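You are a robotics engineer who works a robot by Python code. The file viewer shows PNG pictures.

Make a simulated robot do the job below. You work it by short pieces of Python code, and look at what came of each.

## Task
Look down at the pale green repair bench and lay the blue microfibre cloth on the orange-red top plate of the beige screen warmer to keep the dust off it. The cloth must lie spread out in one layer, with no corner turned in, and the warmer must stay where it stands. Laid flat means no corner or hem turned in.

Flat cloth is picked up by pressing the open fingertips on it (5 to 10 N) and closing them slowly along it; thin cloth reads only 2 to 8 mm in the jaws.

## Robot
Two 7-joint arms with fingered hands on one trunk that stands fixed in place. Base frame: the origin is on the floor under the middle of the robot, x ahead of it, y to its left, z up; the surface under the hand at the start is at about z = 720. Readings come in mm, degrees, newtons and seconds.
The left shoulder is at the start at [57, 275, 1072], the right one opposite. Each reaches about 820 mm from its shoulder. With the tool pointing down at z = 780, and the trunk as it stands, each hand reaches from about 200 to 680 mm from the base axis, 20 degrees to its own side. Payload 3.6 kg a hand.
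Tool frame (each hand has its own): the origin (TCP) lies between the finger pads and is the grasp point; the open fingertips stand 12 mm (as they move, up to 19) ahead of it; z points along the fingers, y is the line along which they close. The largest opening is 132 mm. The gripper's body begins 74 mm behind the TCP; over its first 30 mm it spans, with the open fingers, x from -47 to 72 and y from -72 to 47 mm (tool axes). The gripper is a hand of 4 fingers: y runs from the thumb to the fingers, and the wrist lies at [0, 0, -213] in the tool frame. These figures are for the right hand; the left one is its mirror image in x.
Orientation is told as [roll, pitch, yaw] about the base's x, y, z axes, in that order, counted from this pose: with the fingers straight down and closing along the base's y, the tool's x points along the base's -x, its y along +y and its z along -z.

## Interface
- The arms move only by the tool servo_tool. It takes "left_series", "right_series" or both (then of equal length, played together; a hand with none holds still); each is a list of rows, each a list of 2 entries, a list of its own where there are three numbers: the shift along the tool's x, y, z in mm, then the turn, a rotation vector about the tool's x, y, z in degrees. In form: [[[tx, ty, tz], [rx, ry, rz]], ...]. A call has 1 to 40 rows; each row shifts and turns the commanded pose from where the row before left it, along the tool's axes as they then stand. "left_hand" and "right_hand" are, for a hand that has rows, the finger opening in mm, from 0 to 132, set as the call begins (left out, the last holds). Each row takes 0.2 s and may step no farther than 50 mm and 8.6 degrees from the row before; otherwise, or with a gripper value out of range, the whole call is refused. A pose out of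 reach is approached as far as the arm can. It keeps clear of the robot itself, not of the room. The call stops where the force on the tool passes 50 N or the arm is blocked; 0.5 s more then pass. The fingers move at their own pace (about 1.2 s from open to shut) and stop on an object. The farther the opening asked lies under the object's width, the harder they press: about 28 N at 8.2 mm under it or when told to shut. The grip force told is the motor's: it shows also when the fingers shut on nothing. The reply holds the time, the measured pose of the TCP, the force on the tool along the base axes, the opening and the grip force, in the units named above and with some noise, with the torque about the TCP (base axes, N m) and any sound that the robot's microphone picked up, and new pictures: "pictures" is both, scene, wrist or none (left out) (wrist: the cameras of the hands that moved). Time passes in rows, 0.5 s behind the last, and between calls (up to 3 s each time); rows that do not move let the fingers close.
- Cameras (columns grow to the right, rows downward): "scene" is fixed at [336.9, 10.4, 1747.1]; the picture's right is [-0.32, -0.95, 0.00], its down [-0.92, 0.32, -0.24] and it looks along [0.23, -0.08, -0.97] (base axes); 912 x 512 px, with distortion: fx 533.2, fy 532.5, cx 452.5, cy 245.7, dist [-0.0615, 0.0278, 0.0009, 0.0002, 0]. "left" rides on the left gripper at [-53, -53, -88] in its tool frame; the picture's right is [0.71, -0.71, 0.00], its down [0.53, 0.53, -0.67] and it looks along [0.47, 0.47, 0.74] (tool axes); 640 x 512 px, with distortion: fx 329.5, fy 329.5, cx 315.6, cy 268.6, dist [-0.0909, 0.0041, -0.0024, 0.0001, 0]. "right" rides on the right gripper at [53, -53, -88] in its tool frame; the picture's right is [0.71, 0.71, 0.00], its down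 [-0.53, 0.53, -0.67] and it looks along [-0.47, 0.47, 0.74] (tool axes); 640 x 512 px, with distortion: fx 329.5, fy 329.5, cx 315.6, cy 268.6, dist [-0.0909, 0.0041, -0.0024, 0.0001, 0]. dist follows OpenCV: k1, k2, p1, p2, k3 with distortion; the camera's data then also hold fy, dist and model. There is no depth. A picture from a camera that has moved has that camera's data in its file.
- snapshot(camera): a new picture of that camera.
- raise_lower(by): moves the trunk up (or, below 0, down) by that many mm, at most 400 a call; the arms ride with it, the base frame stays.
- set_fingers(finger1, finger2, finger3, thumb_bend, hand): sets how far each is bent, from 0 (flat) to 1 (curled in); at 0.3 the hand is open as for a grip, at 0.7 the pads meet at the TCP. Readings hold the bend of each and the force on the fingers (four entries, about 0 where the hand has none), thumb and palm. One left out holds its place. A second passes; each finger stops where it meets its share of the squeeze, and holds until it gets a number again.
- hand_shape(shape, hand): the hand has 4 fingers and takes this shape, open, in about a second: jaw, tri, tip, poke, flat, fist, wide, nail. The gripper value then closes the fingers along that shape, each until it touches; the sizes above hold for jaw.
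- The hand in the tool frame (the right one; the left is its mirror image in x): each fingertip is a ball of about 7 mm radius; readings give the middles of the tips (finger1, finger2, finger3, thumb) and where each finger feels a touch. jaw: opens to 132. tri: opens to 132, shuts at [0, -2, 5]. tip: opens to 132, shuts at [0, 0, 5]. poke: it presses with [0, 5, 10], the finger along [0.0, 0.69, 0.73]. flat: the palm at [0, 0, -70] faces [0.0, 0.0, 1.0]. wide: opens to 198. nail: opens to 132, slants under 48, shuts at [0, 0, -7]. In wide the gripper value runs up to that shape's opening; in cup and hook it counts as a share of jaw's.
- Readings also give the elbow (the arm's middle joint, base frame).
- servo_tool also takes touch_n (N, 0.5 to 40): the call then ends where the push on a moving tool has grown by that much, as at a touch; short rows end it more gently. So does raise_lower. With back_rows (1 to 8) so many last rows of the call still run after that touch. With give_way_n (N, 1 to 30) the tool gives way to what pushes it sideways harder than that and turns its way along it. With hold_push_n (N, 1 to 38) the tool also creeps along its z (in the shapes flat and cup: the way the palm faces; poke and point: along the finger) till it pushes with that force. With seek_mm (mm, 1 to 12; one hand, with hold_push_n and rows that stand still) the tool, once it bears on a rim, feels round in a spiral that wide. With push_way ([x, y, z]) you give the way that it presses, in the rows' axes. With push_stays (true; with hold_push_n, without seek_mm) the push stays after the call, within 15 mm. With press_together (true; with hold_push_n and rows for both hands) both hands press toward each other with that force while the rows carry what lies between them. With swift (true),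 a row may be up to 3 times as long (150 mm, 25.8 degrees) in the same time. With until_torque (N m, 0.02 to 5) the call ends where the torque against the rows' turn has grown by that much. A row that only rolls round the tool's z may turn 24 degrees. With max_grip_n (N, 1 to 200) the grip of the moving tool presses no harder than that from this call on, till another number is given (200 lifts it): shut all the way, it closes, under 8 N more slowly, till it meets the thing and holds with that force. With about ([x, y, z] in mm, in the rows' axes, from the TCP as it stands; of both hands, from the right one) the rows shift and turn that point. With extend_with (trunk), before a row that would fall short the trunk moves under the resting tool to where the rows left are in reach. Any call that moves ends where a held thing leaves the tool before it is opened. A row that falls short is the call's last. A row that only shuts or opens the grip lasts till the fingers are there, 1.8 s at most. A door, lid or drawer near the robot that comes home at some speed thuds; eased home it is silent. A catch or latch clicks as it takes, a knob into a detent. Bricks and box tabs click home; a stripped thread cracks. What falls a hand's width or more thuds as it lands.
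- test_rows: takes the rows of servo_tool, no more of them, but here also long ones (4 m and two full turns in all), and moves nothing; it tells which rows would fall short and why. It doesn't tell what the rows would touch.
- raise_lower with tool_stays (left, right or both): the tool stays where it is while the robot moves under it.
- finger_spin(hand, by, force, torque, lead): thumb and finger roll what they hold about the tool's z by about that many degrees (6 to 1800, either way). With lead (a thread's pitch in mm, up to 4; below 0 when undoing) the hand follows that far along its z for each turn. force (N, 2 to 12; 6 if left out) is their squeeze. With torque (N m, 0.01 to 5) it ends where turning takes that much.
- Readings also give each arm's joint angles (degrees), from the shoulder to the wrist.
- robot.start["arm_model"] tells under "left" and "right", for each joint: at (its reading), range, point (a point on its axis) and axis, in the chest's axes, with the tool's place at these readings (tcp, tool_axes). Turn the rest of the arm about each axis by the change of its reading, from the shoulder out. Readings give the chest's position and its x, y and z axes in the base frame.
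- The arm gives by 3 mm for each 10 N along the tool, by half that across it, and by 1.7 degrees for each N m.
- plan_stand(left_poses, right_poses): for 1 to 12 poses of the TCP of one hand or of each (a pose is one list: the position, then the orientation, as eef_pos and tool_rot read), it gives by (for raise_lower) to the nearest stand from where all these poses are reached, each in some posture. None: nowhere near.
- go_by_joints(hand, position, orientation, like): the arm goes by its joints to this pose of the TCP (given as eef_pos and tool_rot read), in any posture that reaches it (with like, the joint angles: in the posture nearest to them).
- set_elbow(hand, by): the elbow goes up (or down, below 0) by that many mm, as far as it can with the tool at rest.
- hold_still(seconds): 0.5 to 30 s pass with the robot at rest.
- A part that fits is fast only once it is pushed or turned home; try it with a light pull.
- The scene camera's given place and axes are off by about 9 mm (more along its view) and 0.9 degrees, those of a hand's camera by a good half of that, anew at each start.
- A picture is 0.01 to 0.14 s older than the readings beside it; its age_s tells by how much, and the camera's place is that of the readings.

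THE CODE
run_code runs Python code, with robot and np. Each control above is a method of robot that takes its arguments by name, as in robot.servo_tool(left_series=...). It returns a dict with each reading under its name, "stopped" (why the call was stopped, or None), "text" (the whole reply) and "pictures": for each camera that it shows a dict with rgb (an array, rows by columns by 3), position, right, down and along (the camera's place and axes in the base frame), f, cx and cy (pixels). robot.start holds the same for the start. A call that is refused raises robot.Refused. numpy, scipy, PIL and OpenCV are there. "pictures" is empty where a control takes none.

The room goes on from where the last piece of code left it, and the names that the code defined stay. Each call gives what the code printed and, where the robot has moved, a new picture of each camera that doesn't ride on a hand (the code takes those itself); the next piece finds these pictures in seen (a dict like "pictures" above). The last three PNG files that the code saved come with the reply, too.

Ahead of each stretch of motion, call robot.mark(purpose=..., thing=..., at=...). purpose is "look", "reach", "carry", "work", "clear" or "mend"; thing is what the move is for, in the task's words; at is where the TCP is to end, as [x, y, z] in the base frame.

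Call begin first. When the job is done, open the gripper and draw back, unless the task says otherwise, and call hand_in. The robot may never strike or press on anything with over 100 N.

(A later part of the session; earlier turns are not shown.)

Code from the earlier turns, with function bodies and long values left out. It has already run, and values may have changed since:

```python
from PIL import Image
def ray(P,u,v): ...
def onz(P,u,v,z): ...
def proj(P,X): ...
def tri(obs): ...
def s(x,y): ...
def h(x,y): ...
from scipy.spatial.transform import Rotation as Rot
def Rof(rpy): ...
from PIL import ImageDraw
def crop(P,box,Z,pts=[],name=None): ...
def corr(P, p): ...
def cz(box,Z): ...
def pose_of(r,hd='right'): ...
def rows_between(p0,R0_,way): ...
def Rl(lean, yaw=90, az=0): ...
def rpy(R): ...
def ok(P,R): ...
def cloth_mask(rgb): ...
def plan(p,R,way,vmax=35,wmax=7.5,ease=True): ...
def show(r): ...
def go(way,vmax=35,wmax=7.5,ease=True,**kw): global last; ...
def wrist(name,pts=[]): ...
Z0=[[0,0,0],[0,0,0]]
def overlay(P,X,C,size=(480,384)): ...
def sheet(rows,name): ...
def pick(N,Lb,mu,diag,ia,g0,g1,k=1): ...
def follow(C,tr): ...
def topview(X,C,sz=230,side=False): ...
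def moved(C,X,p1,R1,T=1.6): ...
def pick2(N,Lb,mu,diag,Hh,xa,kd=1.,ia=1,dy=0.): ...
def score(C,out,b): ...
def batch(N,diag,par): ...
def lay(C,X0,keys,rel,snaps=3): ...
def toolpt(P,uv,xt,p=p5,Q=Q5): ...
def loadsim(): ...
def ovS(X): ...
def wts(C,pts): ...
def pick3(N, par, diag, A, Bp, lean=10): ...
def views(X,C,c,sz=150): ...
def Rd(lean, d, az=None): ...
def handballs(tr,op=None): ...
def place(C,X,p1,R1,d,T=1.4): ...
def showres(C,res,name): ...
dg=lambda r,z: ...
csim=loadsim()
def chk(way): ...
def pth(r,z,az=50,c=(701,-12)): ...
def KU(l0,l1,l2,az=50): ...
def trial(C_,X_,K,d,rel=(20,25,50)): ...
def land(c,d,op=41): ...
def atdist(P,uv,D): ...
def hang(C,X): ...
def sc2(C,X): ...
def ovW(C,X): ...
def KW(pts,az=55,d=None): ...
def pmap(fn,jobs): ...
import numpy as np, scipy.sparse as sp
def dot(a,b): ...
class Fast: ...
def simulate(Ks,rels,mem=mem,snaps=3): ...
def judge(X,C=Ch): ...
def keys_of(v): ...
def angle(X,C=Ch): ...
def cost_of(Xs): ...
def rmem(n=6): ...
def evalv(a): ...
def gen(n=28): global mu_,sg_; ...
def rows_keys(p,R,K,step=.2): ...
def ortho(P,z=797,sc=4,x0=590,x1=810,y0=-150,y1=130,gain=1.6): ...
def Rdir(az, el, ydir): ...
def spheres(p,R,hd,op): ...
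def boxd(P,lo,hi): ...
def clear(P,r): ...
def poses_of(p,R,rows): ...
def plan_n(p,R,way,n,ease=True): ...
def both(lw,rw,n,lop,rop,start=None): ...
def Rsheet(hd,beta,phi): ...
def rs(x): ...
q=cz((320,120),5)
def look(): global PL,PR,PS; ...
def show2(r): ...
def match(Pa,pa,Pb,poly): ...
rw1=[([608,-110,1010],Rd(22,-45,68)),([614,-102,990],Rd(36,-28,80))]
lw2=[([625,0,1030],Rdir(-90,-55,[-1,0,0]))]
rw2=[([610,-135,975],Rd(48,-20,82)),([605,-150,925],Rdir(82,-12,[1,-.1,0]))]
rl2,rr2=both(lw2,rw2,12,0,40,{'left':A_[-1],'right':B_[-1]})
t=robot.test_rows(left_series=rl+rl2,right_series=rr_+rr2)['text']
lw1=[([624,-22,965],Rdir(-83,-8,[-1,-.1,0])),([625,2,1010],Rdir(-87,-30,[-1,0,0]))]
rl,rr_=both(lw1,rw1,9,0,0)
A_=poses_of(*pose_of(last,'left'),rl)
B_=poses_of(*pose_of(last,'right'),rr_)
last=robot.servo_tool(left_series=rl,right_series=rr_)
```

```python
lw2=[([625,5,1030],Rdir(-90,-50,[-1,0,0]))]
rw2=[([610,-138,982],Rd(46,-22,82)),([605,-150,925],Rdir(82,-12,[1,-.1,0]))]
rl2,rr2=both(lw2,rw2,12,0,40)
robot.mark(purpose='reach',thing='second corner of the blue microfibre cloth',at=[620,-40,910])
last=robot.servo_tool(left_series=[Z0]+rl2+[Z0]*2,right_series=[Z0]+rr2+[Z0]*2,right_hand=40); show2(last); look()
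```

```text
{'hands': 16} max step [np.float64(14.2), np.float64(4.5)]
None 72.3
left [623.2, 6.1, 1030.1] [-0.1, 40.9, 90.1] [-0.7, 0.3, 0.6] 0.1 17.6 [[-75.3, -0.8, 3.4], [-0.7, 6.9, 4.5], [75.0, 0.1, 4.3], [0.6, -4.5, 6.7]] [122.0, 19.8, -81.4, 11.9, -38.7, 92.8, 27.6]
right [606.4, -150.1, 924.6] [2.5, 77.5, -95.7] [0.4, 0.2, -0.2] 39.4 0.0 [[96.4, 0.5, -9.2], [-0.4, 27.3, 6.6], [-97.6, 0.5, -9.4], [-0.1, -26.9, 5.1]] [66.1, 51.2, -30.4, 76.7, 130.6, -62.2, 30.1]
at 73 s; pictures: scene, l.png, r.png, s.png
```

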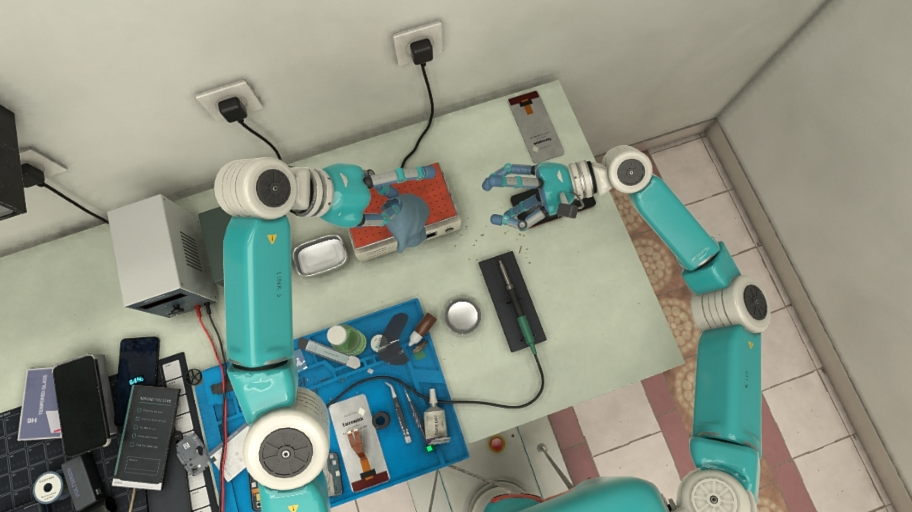

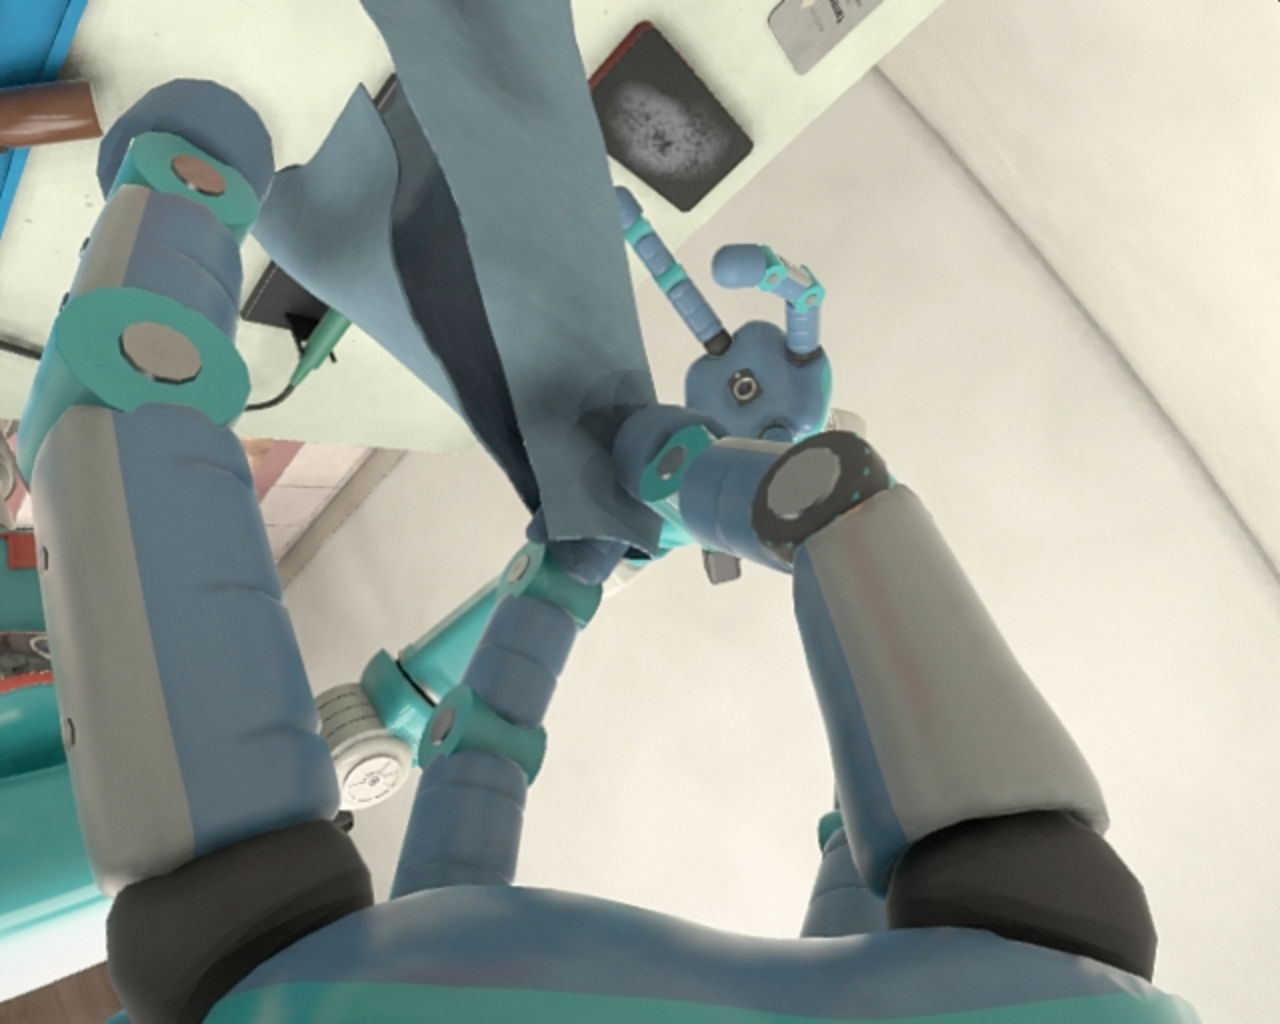

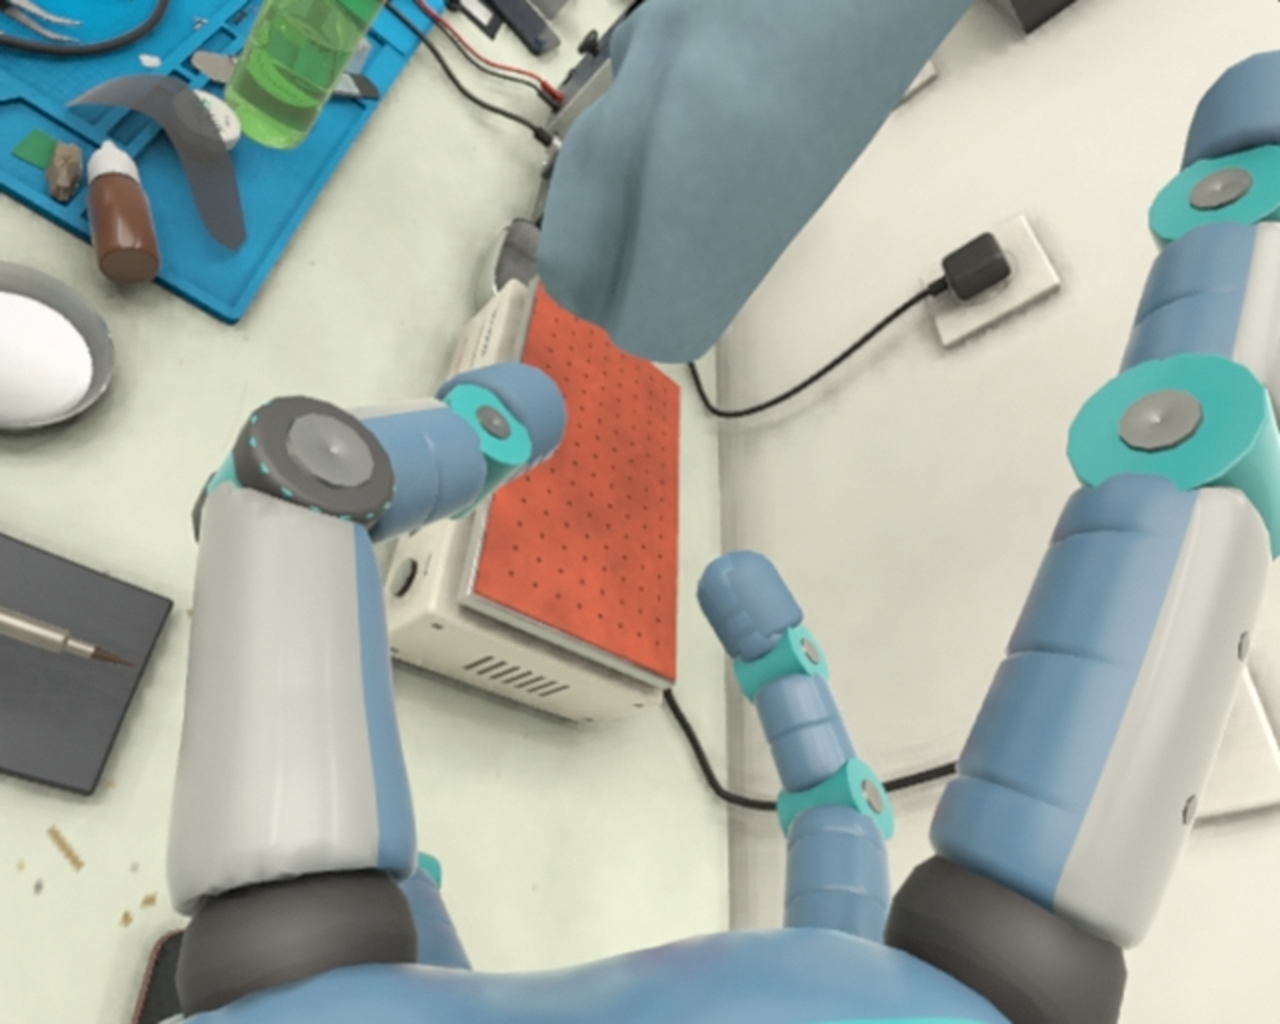

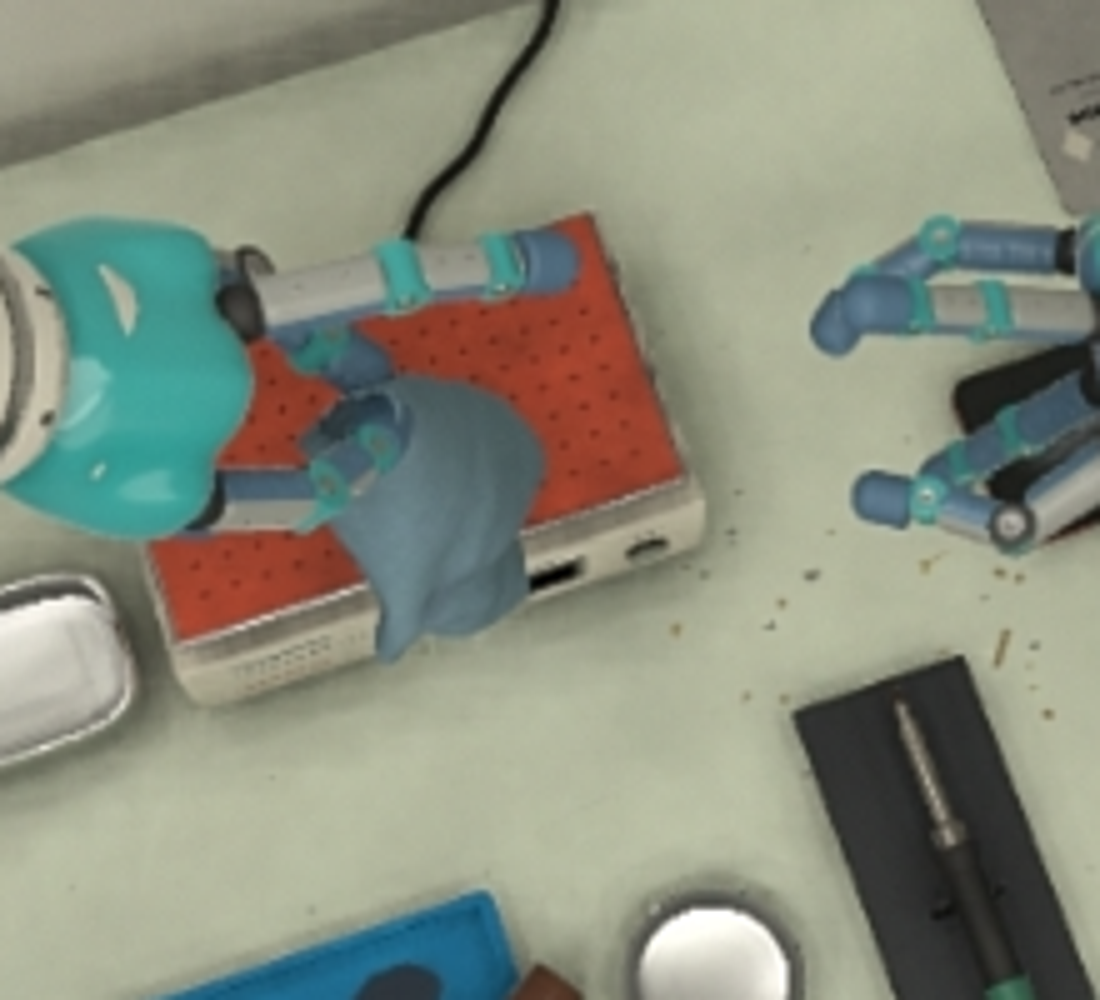

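```python
P=dict(PS); P['rgb']=np.clip(((PS['rgb'].astype(float)+seen['scene']['rgb'])/2-25)*1.9,0,255).astype(np.uint8)
pl_,Ql=pose_of(last,'left'); pin=pl_+5*Ql[:,2]; pts=[]
for wp,D in (((362,85),120),((362,85),132),((250,225),115),((300,167),120),((395,240),90),((362,0),110),((460,215),60)):
    X=atdist(PL,h(*wp),D); pts.append(X); print(wp,D,X.round(0),(X-pin).round(0))
crop(P,(365,180,445,260),13,proj(PS,np.array(pts)),'a.png')
P=dict(PL); P['rgb']=np.clip((PL['rgb'].astype(float)-15)*1.7,0,255).astype(np.uint8); crop(P,(100,0,360,300),4,[],'b.png')
print('near lobe',tri([(PL,*h(250,228)),(PS,*q(388,660))]))
print('right lobe',tri([(PR,*h(670,362)),(PS,*q(540,450))]),tri([(PR,*h(540,270)),(PS,*q(490,625))]))
```

```text
(362, 85) 120 [616.   7. 907.] [  -7.    4. -120.]
(362, 85) 132 [612.  -0. 895.] [ -11.   -3. -132.]
(250, 225) 115 [580.  20. 921.] [ -44.   18. -105.]
(300, 167) 120 [593.  11. 911.] [ -31.    8. -116.]
(395, 240) 90 [600.  -1. 939.] [-23.  -3. -87.]
(362, 0) 110 [636.  24. 919.] [  13.   21. -107.]
(460, 215) 60 [627.  14. 967.] [  4.  11. -59.]
near lobe (array([579. ,  22.7, 922.9]), [1.9, 1.9])
right lobe (array([642.8, -46.3, 889.2]), [2.8, 2.8]) (array([600.6, -11.6, 862.9]), [5.3, 5.3])
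at 73 s; pictures: a.png, b.png
```

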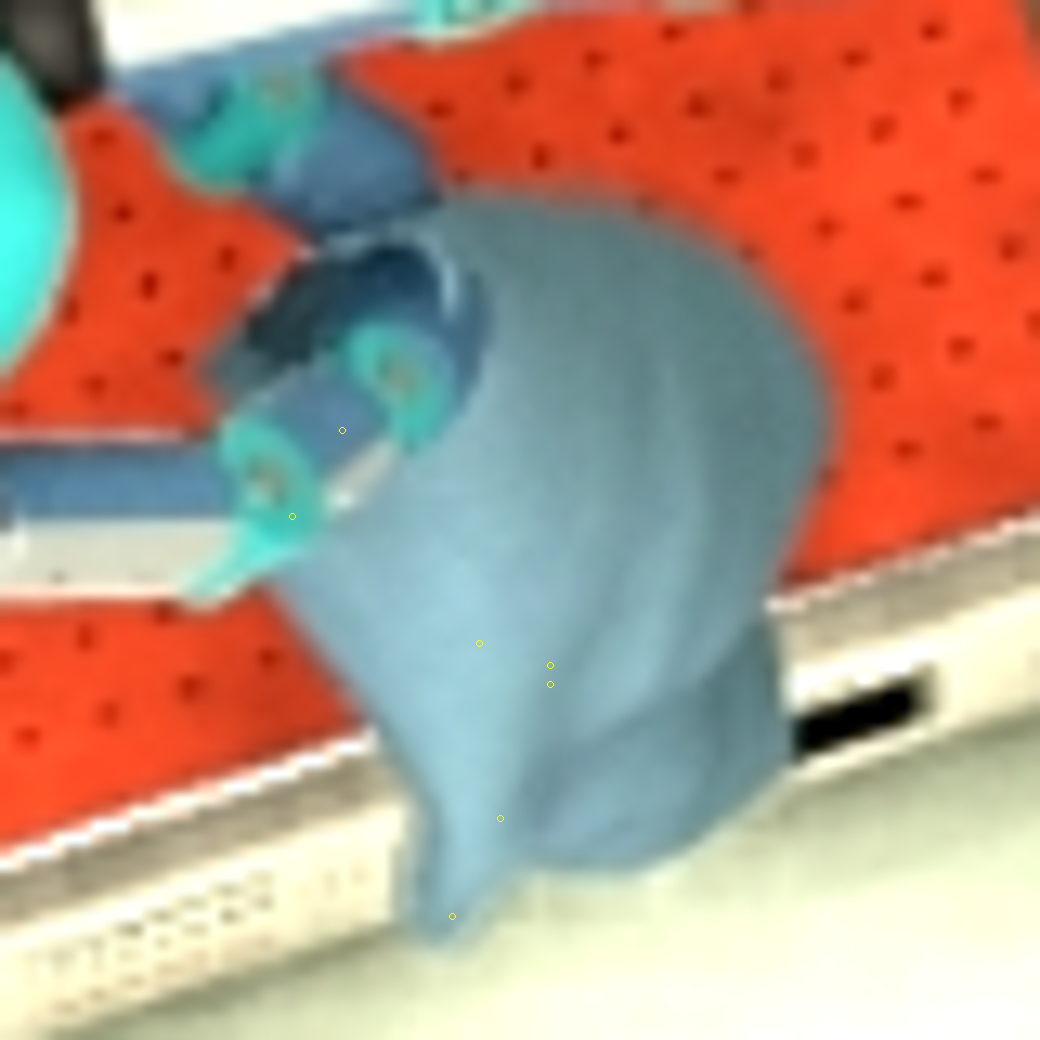

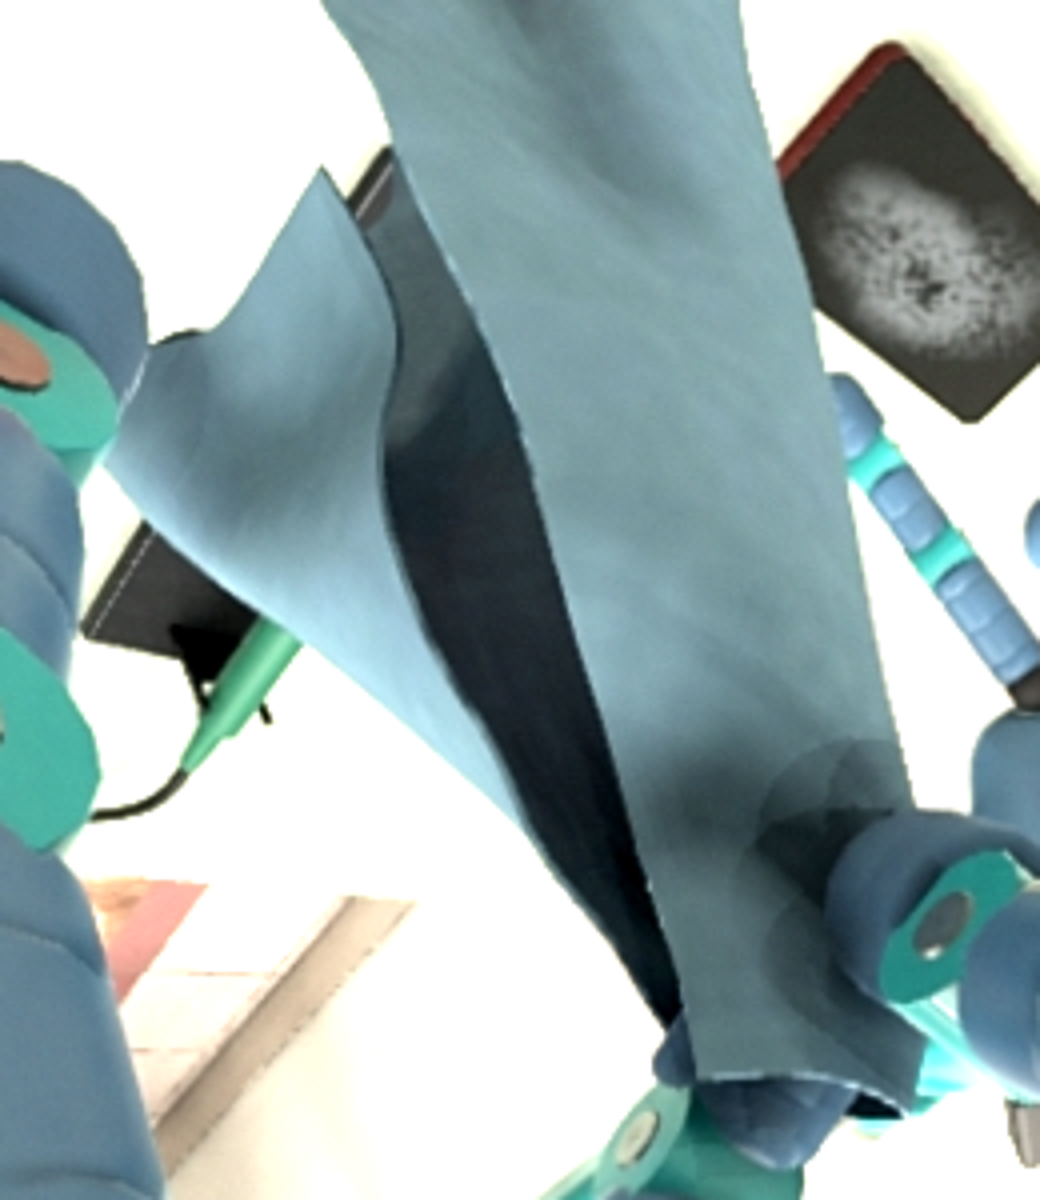

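```python
def toolplane(P,uv,p,Q,yt=0):
    o,d=ray(P,*uv); o=Q.T@(o-p); d=Q.T@d; return (o+d*(yt-o[1])/d[1]).round(1)
for n,p in dict(tip=(547,539),a=(537,490),b=(525,440),c=(510,380),n1=(590,538),n2=(625,542),n3=(655,556)).items(): print(n,toolplane(PL,h(*p),pl_,Ql))
AM=robot.start['arm_model']
def fk(hd,qd,cp,ca):
    m=AM[hd]; R=np.eye(3); t=np.zeros(3); pts=[]
    for a,p,q0,q1 in zip(m['axis'],m['point'],m['at'],qd):
        a=np.array(a)/np.linalg.norm(a); p=np.array(p); pts.append(R@p+t); Rj=Rot.from_rotvec(a*np.radians(q1-q0)).as_matrix(); t=t+R@(p-Rj@p); R=R@Rj
    Cm=np.array(ca).T
    return Cm@(R@np.array(m['tcp'])+t)+cp, Cm@R@np.array(m['tool_axes']).T, np.array(pts)@Cm.T+cp
cp,ca=np.array(last['chest position']),last['chest axes']
for hd in('left','right'):
    p,R,pts=fk(hd,last[hd+'_joint angles'],cp,ca); print(p.round(1),last[hd+'_eef_pos'],rpy(R),pts[[1,3,5]].round(0),last[hd+'_elbow'])
```

```text
tip [-14.3   0.  -18.6]
a [-17.3   0.  -10.3]
b [-21.    0.   -1.3]
c [-26.1   0.   10.8]
n1 [ -6.8   0.  -12.3]
n2 [ 0.4  0.  -7.5]
n3 [ 7.4  0.  -5.5]
[ 623.4    5.6 1032.4] [623.2, 6.1, 1030.1] [-0.08, 40.93, 90.16] [[  75.  272.  975.]
 [ 360.  208. 1089.]
 [ 623.  145. 1193.]] [358.0, 209.5, 1090.2]
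[ 604.6 -150.7  925.9] [606.4, -150.1, 924.6] [3.09, 77.64, -95.05] [[  74. -280.  957.]
 [ 320. -461.  883.]
 [ 575. -356.  972.]] [320.3, -457.3, 880.2]
at 73 s; pictures: none, as the robot has not moved
```

```python
look()
print(last['text'])
```

```text
time_s: 72.3
left_eef_pos: [623.2, 6.1, 1030.1]
left_tool_rot: [-0.1, 40.9, 90.1]
left_wrist_force: [-0.7, 0.3, 0.6]
left_mean force: [-0.36, -0.08, -0.43]
left_wrist_torque: [-0.03, 0.01, 0.0]
left_grip_width: 0.1
left_grip_force: 17.6
left_shape: tip
left_bend: [0.28, 0.7, 0.28, 0.7]
left_finger forces: [0.0, 0.1, 0.1, 0.0, 0.1, 0.1]
left_fingertips: [[-75.3, -0.8, 3.4], [-0.7, 6.9, 4.5], [75.0, 0.1, 4.3], [0.6, -4.5, 6.7]]
left_joint angles: [122.0, 19.8, -81.4, 11.9, -38.7, 92.8, 27.6]
left_elbow: [358.0, 209.5, 1090.2]
right_eef_pos: [606.4, -150.1, 924.6]
right_tool_rot: [2.5, 77.5, -95.7]
right_wrist_force: [0.4, 0.2, -0.2]
right_mean force: [0.01, -0.09, 0.5]
right_wrist_torque: [-0.02, 0.01, 0.03]
right_grip_width: 39.4
right_grip_force: 0.0
right_shape: tip
right_bend: [0.05, 0.58, 0.04, 0.58]
right_finger forces: [0.1, 0.1, 0.1, 0.1, 0.1, 0.1]
right_fingertips: [[96.4, 0.5, -9.2], [-0.4, 27.3, 6.6], [-97.6, 0.5, -9.4], [-0.1, -26.9, 5.1]]
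right_joint angles: [66.1, 51.2, -30.4, 76.7, 130.6, -62.2, 30.1]
right_elbow: [320.3, -457.3, 880.2]
left joints allow a turn about the tool's z of: [200.0, -140.0]
right joints allow a turn about the tool's z of: [160.0, -210.0]
trunk travel left (down, up): [-230.0, 446.0]
chest position: [35.2, -1.4, 950.1]
chest axes: [[0.9871, 0.0, -0.1599], [0.0, 1.0, 0.0002], [0.1599, -0.0002, 0.9871]]
at 76 s; pictures: l.png, r.png, s.png
```

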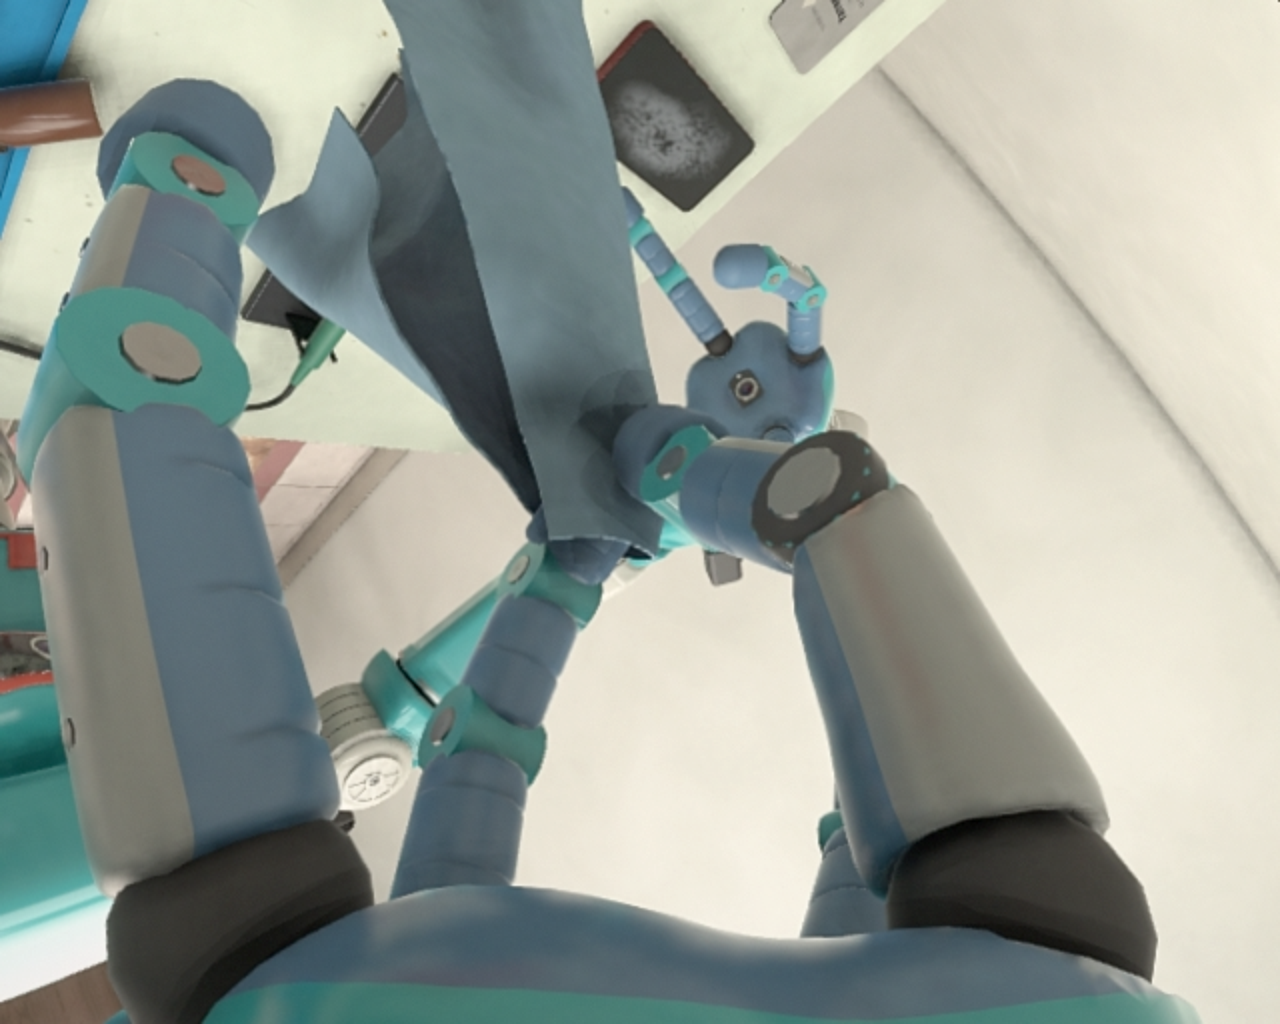

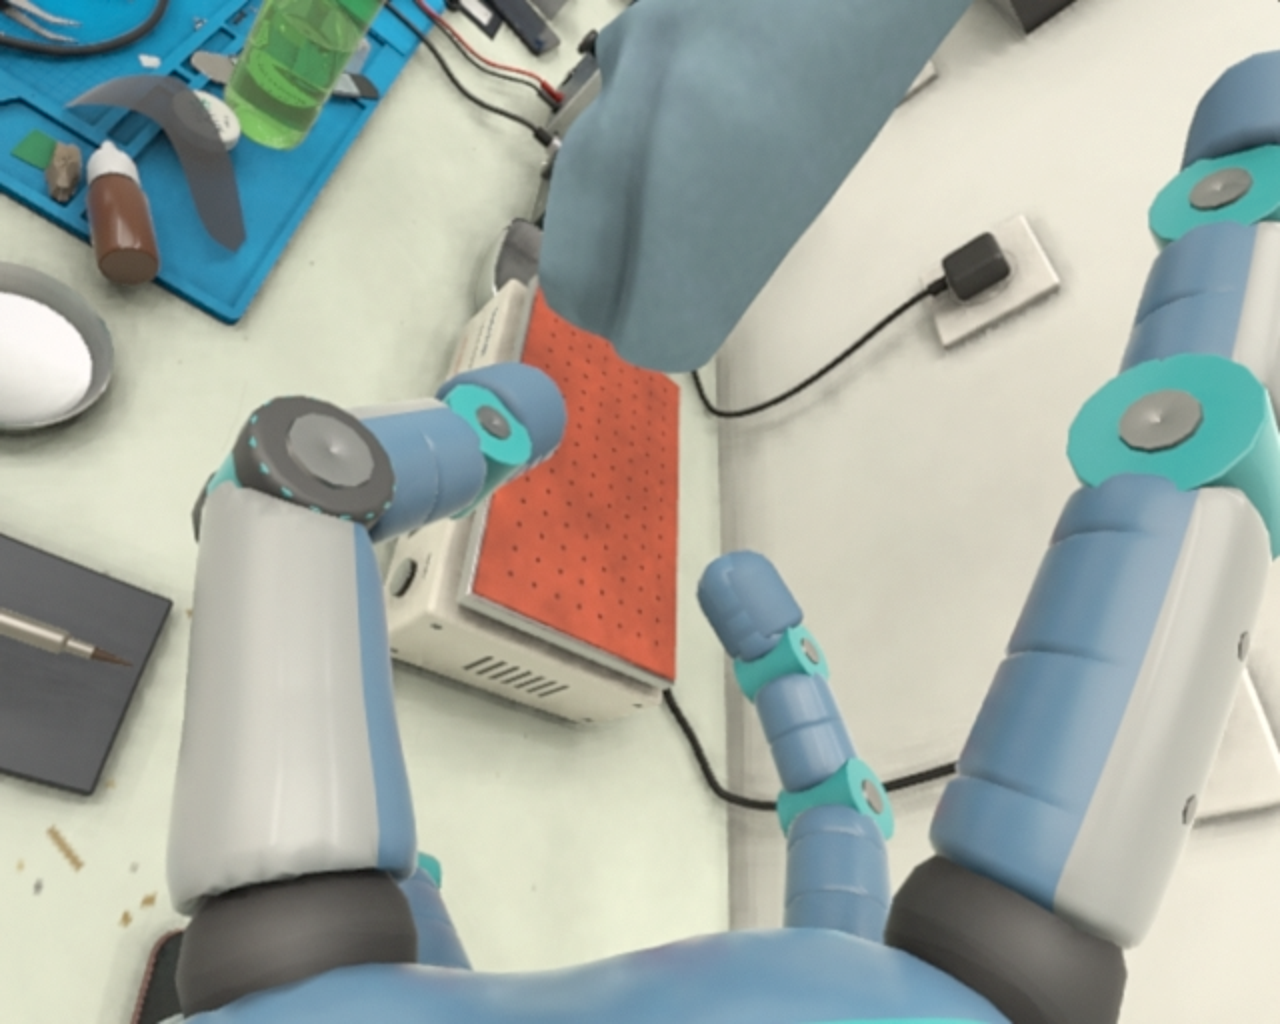

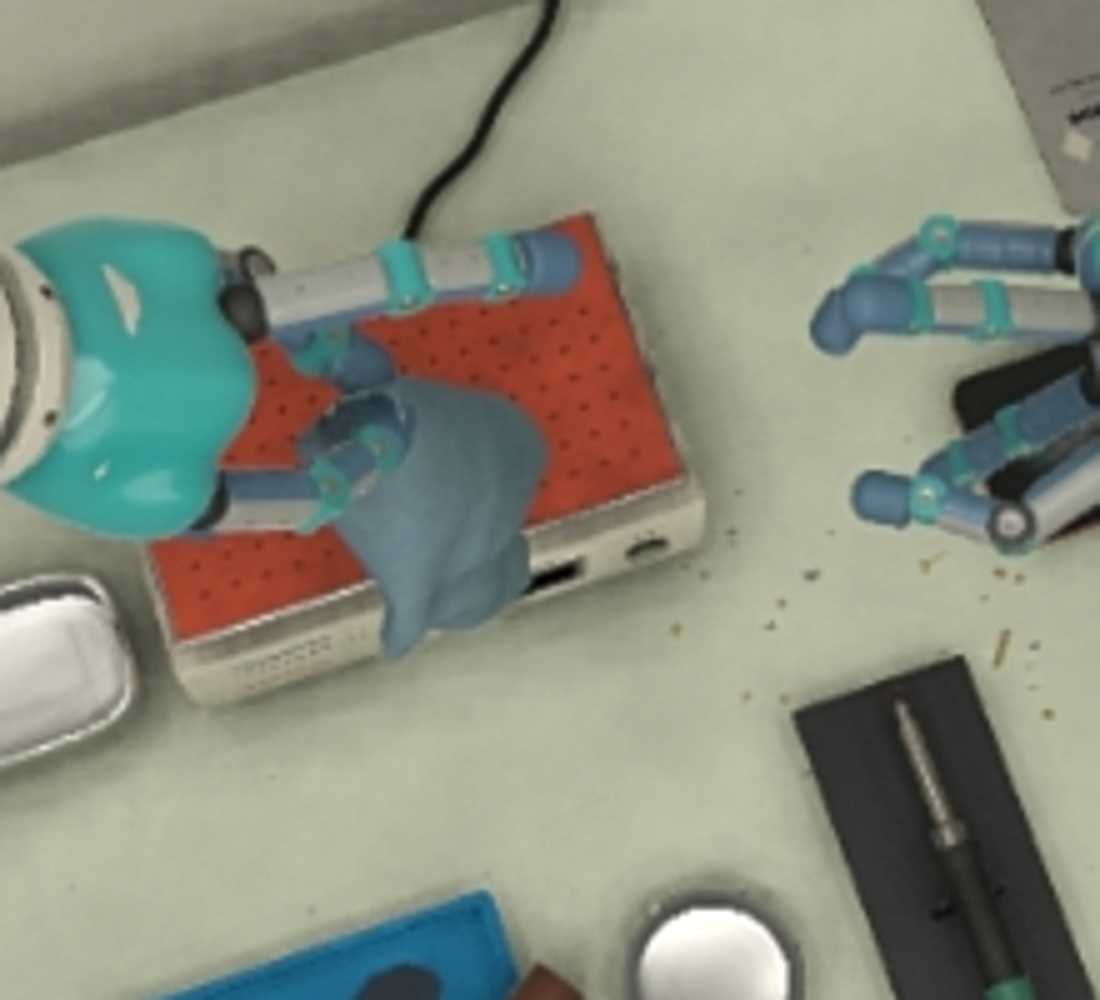

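```python
import time
par2=np.array([[14,.004,.5],[16,.005,.5],[18,.008,.5]])
def mkc(N=13):
    C=csim.Cloth(N,par2[:,0],par2[:,2],0); B=C.B
    ks=np.ones((len(C.E),B))*1.5e6; ks[C.l0[:,0]>C.h*1.2]*=par2[:,1]; C.ks=C.ks0=C.ksp=ks
    return C
eu=np.array([-np.sin(np.radians(22)),0,np.cos(np.radians(22))]); ev=np.array([np.cos(np.radians(22)),0,np.sin(np.radians(22))]); c0=np.array([-14.,0,-19])
tl=lambda uv:c0+np.outer(uv[:,0],eu)+np.outer(uv[:,1]+73.5,ev)
C2=mkc(); pts=np.array([(17+a,-73.5+22+b) for a,b in((0,0),(4,0),(-4,0),(0,4),(0,-4))]); C2.ix=wts(C2,pts); C2.loc=tl(pts)[:,:,None]
p0=np.array([400.,-300,1030]); Rnow=Rdir(-90,-50,[-1,0,0]); Rini=Rsheet('left',20,60)
C2.X[:]=(p0+tl(C2.rest[:,:2])@Rini.T)[:,:,None]
t0=time.time()
C2.run(2.5,follow(C2,csim.traj([0,.7,1.5],[p0]*3,[Rini,Rini,Rnow]))); print(time.time()-t0)
Xnow=C2.X.copy()
def corners(C,X,p): return {n:(X[C.I[i,j]].T-p).round(0).tolist() for n,(i,j) in dict(FR=(-1,0),NL=(0,-1),NR=(-1,-1)).items()}
print(corners(C2,Xnow,p0))
def view(X,C,p,axes,sz=260):
    im=Image.new('RGB',(sz,sz),(220,225,210)); d=ImageDraw.Draw(im); k=sz/220; rt,up=map(np.array,axes); tw=np.cross(rt,up); Y=X-p-[0,0,-85]
    Tt=C.T; n=np.cross(X[Tt[:,1]]-X[Tt[:,0]],X[Tt[:,2]]-X[Tt[:,0]]); n/=np.linalg.norm(n,axis=1)[:,None]
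    f=lambda P:((P@rt+110)*k,(110-P@up)*k)
    for i in np.argsort(Y[Tt].mean(1)@tw):
        v=n[i]@tw; a=.45+.55*abs(v); col=(90,140,220) if v>0 else (240,220,60)
        d.polygon([f(Y[j]) for j in Tt[i]],fill=tuple(int(c*a) for c in col))
    for e,c in((C.I[0,:],'red'),(C.I[:,0],'green'),(C.I[:,-1],'magenta'),(C.I[-1,:],'black')): d.line([f(Y[j]) for j in e],fill=c,width=2)
    return im
AX=[((0,-1,0),(1,0,0)),((0,-1,0),(0,0,1)),((1,0,0),(0,0,1))]
sheet([[view(Xnow[:,:,b],C2,p0,a) for a in AX] for b in range(3)],'sim.png')
```

```text
26.30666947364807
{'FR': [[1.0, 13.0, -140.0], [-1.0, 16.0, -139.0], [-4.0, 19.0, -137.0]], 'NL': [[-26.0, 16.0, -115.0], [-20.0, 30.0, -109.0], [-15.0, 40.0, -105.0]], 'NR': [[-1.0, -21.0, -240.0], [1.0, -23.0, -235.0], [2.0, -27.0, -222.0]]}
at 76 s; pictures: sim.png
```

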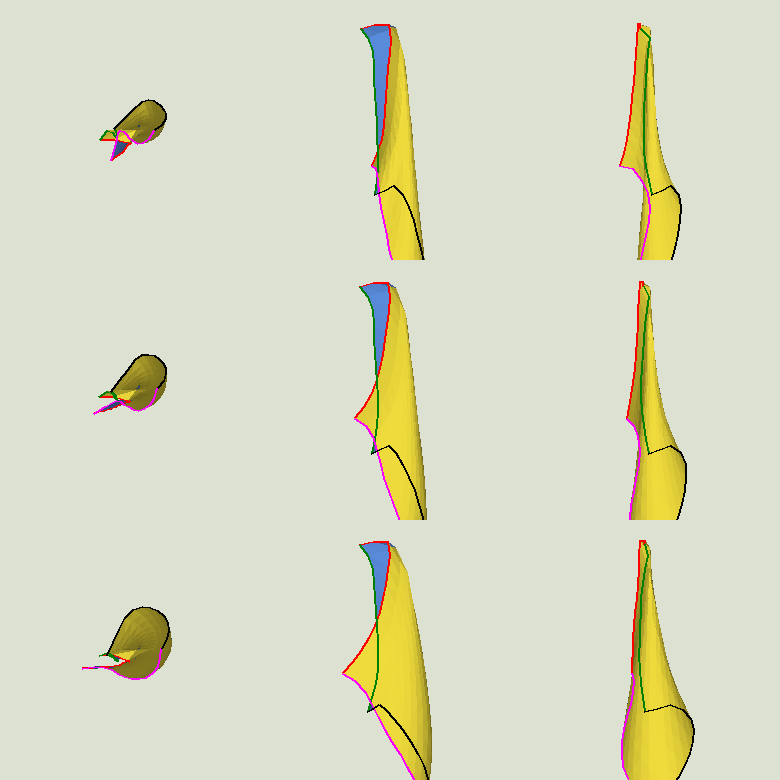

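```python
par2=np.array([[14,.08,.5],[16,.04,.5],[18,.08,.5]])
C2=mkc(); C2.ix=wts(C2,pts); C2.loc=tl(pts)[:,:,None]
C2.X[:]=(p0+tl(C2.rest[:,:2])@Rini.T)[:,:,None]
C2.run(2.5,follow(C2,csim.traj([0,.7,1.5],[p0]*3,[Rini,Rini,Rnow]))); Xnow=C2.X.copy(); print(corners(C2,Xnow,p0))
cands=[(-15,0),(-30,0),(-22,20),(-22,-15)]
rows=[[view(Xnow[:,:,b],C2,p0,a,200) for b in range(3) for a in AX[:2]]]
for be,ph in cands[:2]:
    C2.X[:]=Xnow
    C2.run(2.0,follow(C2,csim.traj([0,1.0],[p0]*2,[Rnow,Rsheet('left',be,ph)]))); print(be,ph,corners(C2,C2.X,p0))
    rows.append([view(C2.X[:,:,b],C2,p0,a,200) for b in range(3) for a in AX[:2]])
sheet(rows,'sim.png')
```

```text
{'FR': [[2.0, 16.0, -135.0], [-6.0, 17.0, -135.0], [3.0, 19.0, -135.0]], 'NL': [[7.0, 45.0, -107.0], [-6.0, 44.0, -106.0], [-9.0, 46.0, -105.0]], 'NR': [[-11.0, -39.0, -186.0], [-0.0, -39.0, -191.0], [-4.0, -45.0, -185.0]]}
-15 0 {'FR': [[-50.0, 18.0, -119.0], [-52.0, 24.0, -118.0], [-52.0, 39.0, -115.0]], 'NL': [[-27.0, 25.0, -117.0], [-42.0, 18.0, -114.0], [-55.0, 5.0, -111.0]], 'NR': [[25.0, -11.0, -190.0], [25.0, -9.0, -196.0], [28.0, -10.0, -190.0]]}
-30 0 {'FR': [[-48.0, -1.0, -116.0], [-50.0, 5.0, -115.0], [-58.0, 19.0, -112.0]], 'NL': [[-37.0, 11.0, -118.0], [-52.0, 0.0, -114.0], [-57.0, -18.0, -110.0]], 'NR': [[27.0, 9.0, -189.0], [26.0, 8.0, -195.0], [29.0, 9.0, -189.0]]}
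at 76 s; pictures: sim.png
```

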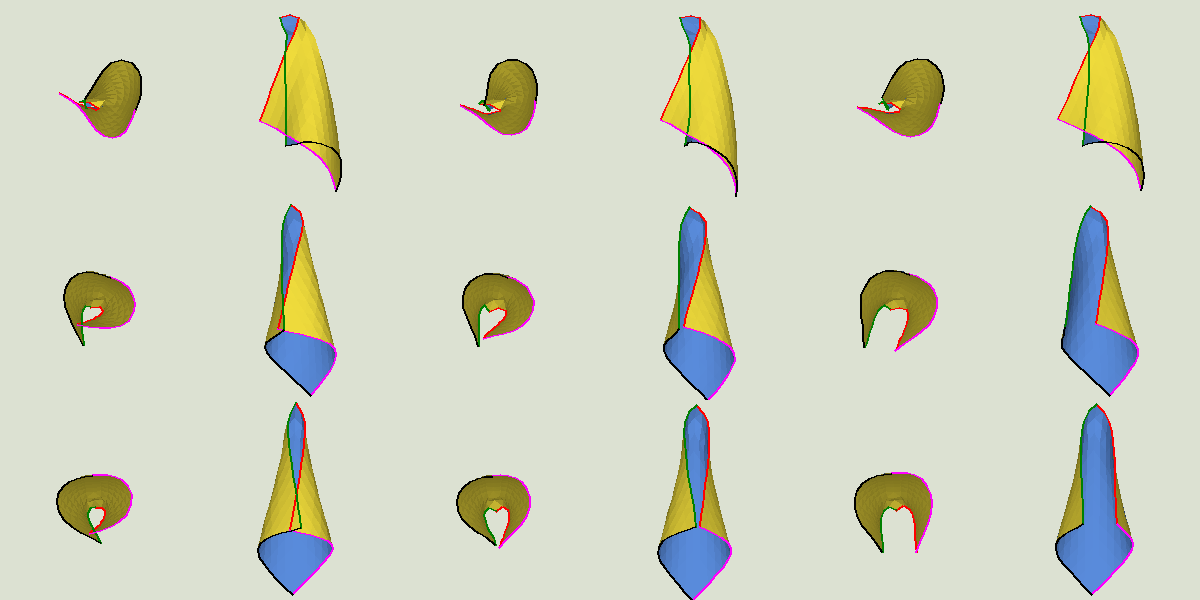

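```python
cands=[(-20,-20),(0,-35),(-50,-15),(15,-60)]
rows=[]; res2={}
for be,ph in cands:
    C2.X[:]=Xnow
    C2.run(2.0,follow(C2,csim.traj([0,1.0],[p0]*2,[Rnow,Rsheet('left',be,ph)]))); print(be,ph,corners(C2,C2.X,p0)); res2[be,ph]=C2.X.copy()
    rows.append([view(C2.X[:,:,b],C2,p0,a,200) for b in range(3) for a in AX[:2]])
sheet(rows,'sim.png')
```

```text
-20 -20 {'FR': [[35.0, 22.0, -122.0], [-56.0, 34.0, -112.0], [-54.0, 54.0, -108.0]], 'NL': [[-30.0, -21.0, -121.0], [-48.0, 16.0, -112.0], [-59.0, 1.0, -109.0]], 'NR': [[-6.0, 1.0, -191.0], [21.0, -7.0, -195.0], [23.0, -8.0, -190.0]]}
0 -35 {'FR': [[4.0, 34.0, -129.0], [-36.0, 60.0, -118.0], [-47.0, 62.0, -112.0]], 'NL': [[-31.0, -12.0, -119.0], [-38.0, 18.0, -113.0], [-50.0, 8.0, -110.0]], 'NR': [[9.0, -2.0, -189.0], [19.0, -19.0, -194.0], [22.0, -23.0, -188.0]]}
-50 -15 {'FR': [[-26.0, -27.0, -111.0], [-23.0, -24.0, -112.0], [-37.0, -20.0, -109.0]], 'NL': [[-24.0, -51.0, -115.0], [-43.0, -36.0, -114.0], [-40.0, -42.0, -113.0]], 'NR': [[21.0, 36.0, -185.0], [15.0, 33.0, -191.0], [18.0, 36.0, -186.0]]}
15 -60 {'FR': [[-23.0, 53.0, -120.0], [-23.0, 45.0, -123.0], [-26.0, 42.0, -124.0]], 'NL': [[-24.0, 35.0, -114.0], [-26.0, 45.0, -109.0], [-28.0, 46.0, -106.0]], 'NR': [[8.0, -39.0, -182.0], [-0.0, -37.0, -189.0], [-2.0, -38.0, -183.0]]}
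at 76 s; pictures: sim.png
```

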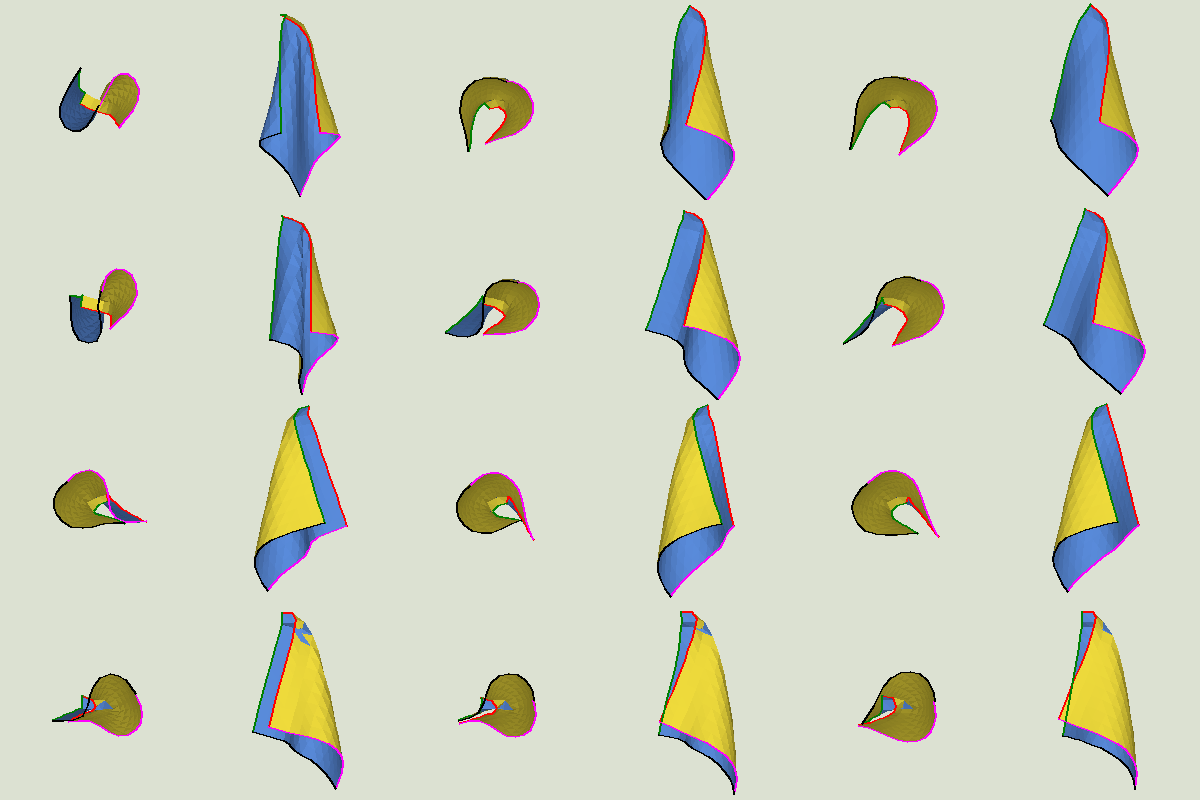

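```python
pL,RLn=pose_of(last,'left'); pin=pL+RLn@[0,0,5]
for nm,uv,Ds in (('FR',(400,50),(120,126,131)),('NL',(337,108),(112,120,126)),('fold',(248,240),(125,135))):
    for D in Ds:
        X=atdist(PL,h(*uv),D); s_=np.array(proj(PS,X)).ravel(); print(nm,D,X.round(0),'scene crop',((s_[:2]-[320,120])*5).round(0),'right',(np.array(proj(PR,X)).ravel()[:2]*2).round(0))
crop(PL,(100,0,340,200),5,[],'l.png')
```

```text
FR 120 [628.   5. 906.] scene crop [402. 512.] right [671. 207.]
FR 126 [626.   1. 900.] scene crop [417. 519.] right [654. 221.]
FR 131 [625.  -2. 895.] scene crop [428. 525.] right [641. 232.]
NL 112 [612.  15. 916.] scene crop [384. 557.] right [659. 142.]
NL 120 [609.  10. 907.] scene crop [404. 569.] right [634. 158.]
NL 126 [606.   7. 902.] scene crop [417. 578.] right [616. 170.]
fold 125 [570.  16. 914.] scene crop [422. 679.] right [560.  48.]
fold 135 [564.  11. 905.] scene crop [444. 698.] right [525.  61.]
at 76 s; pictures: l.png
```

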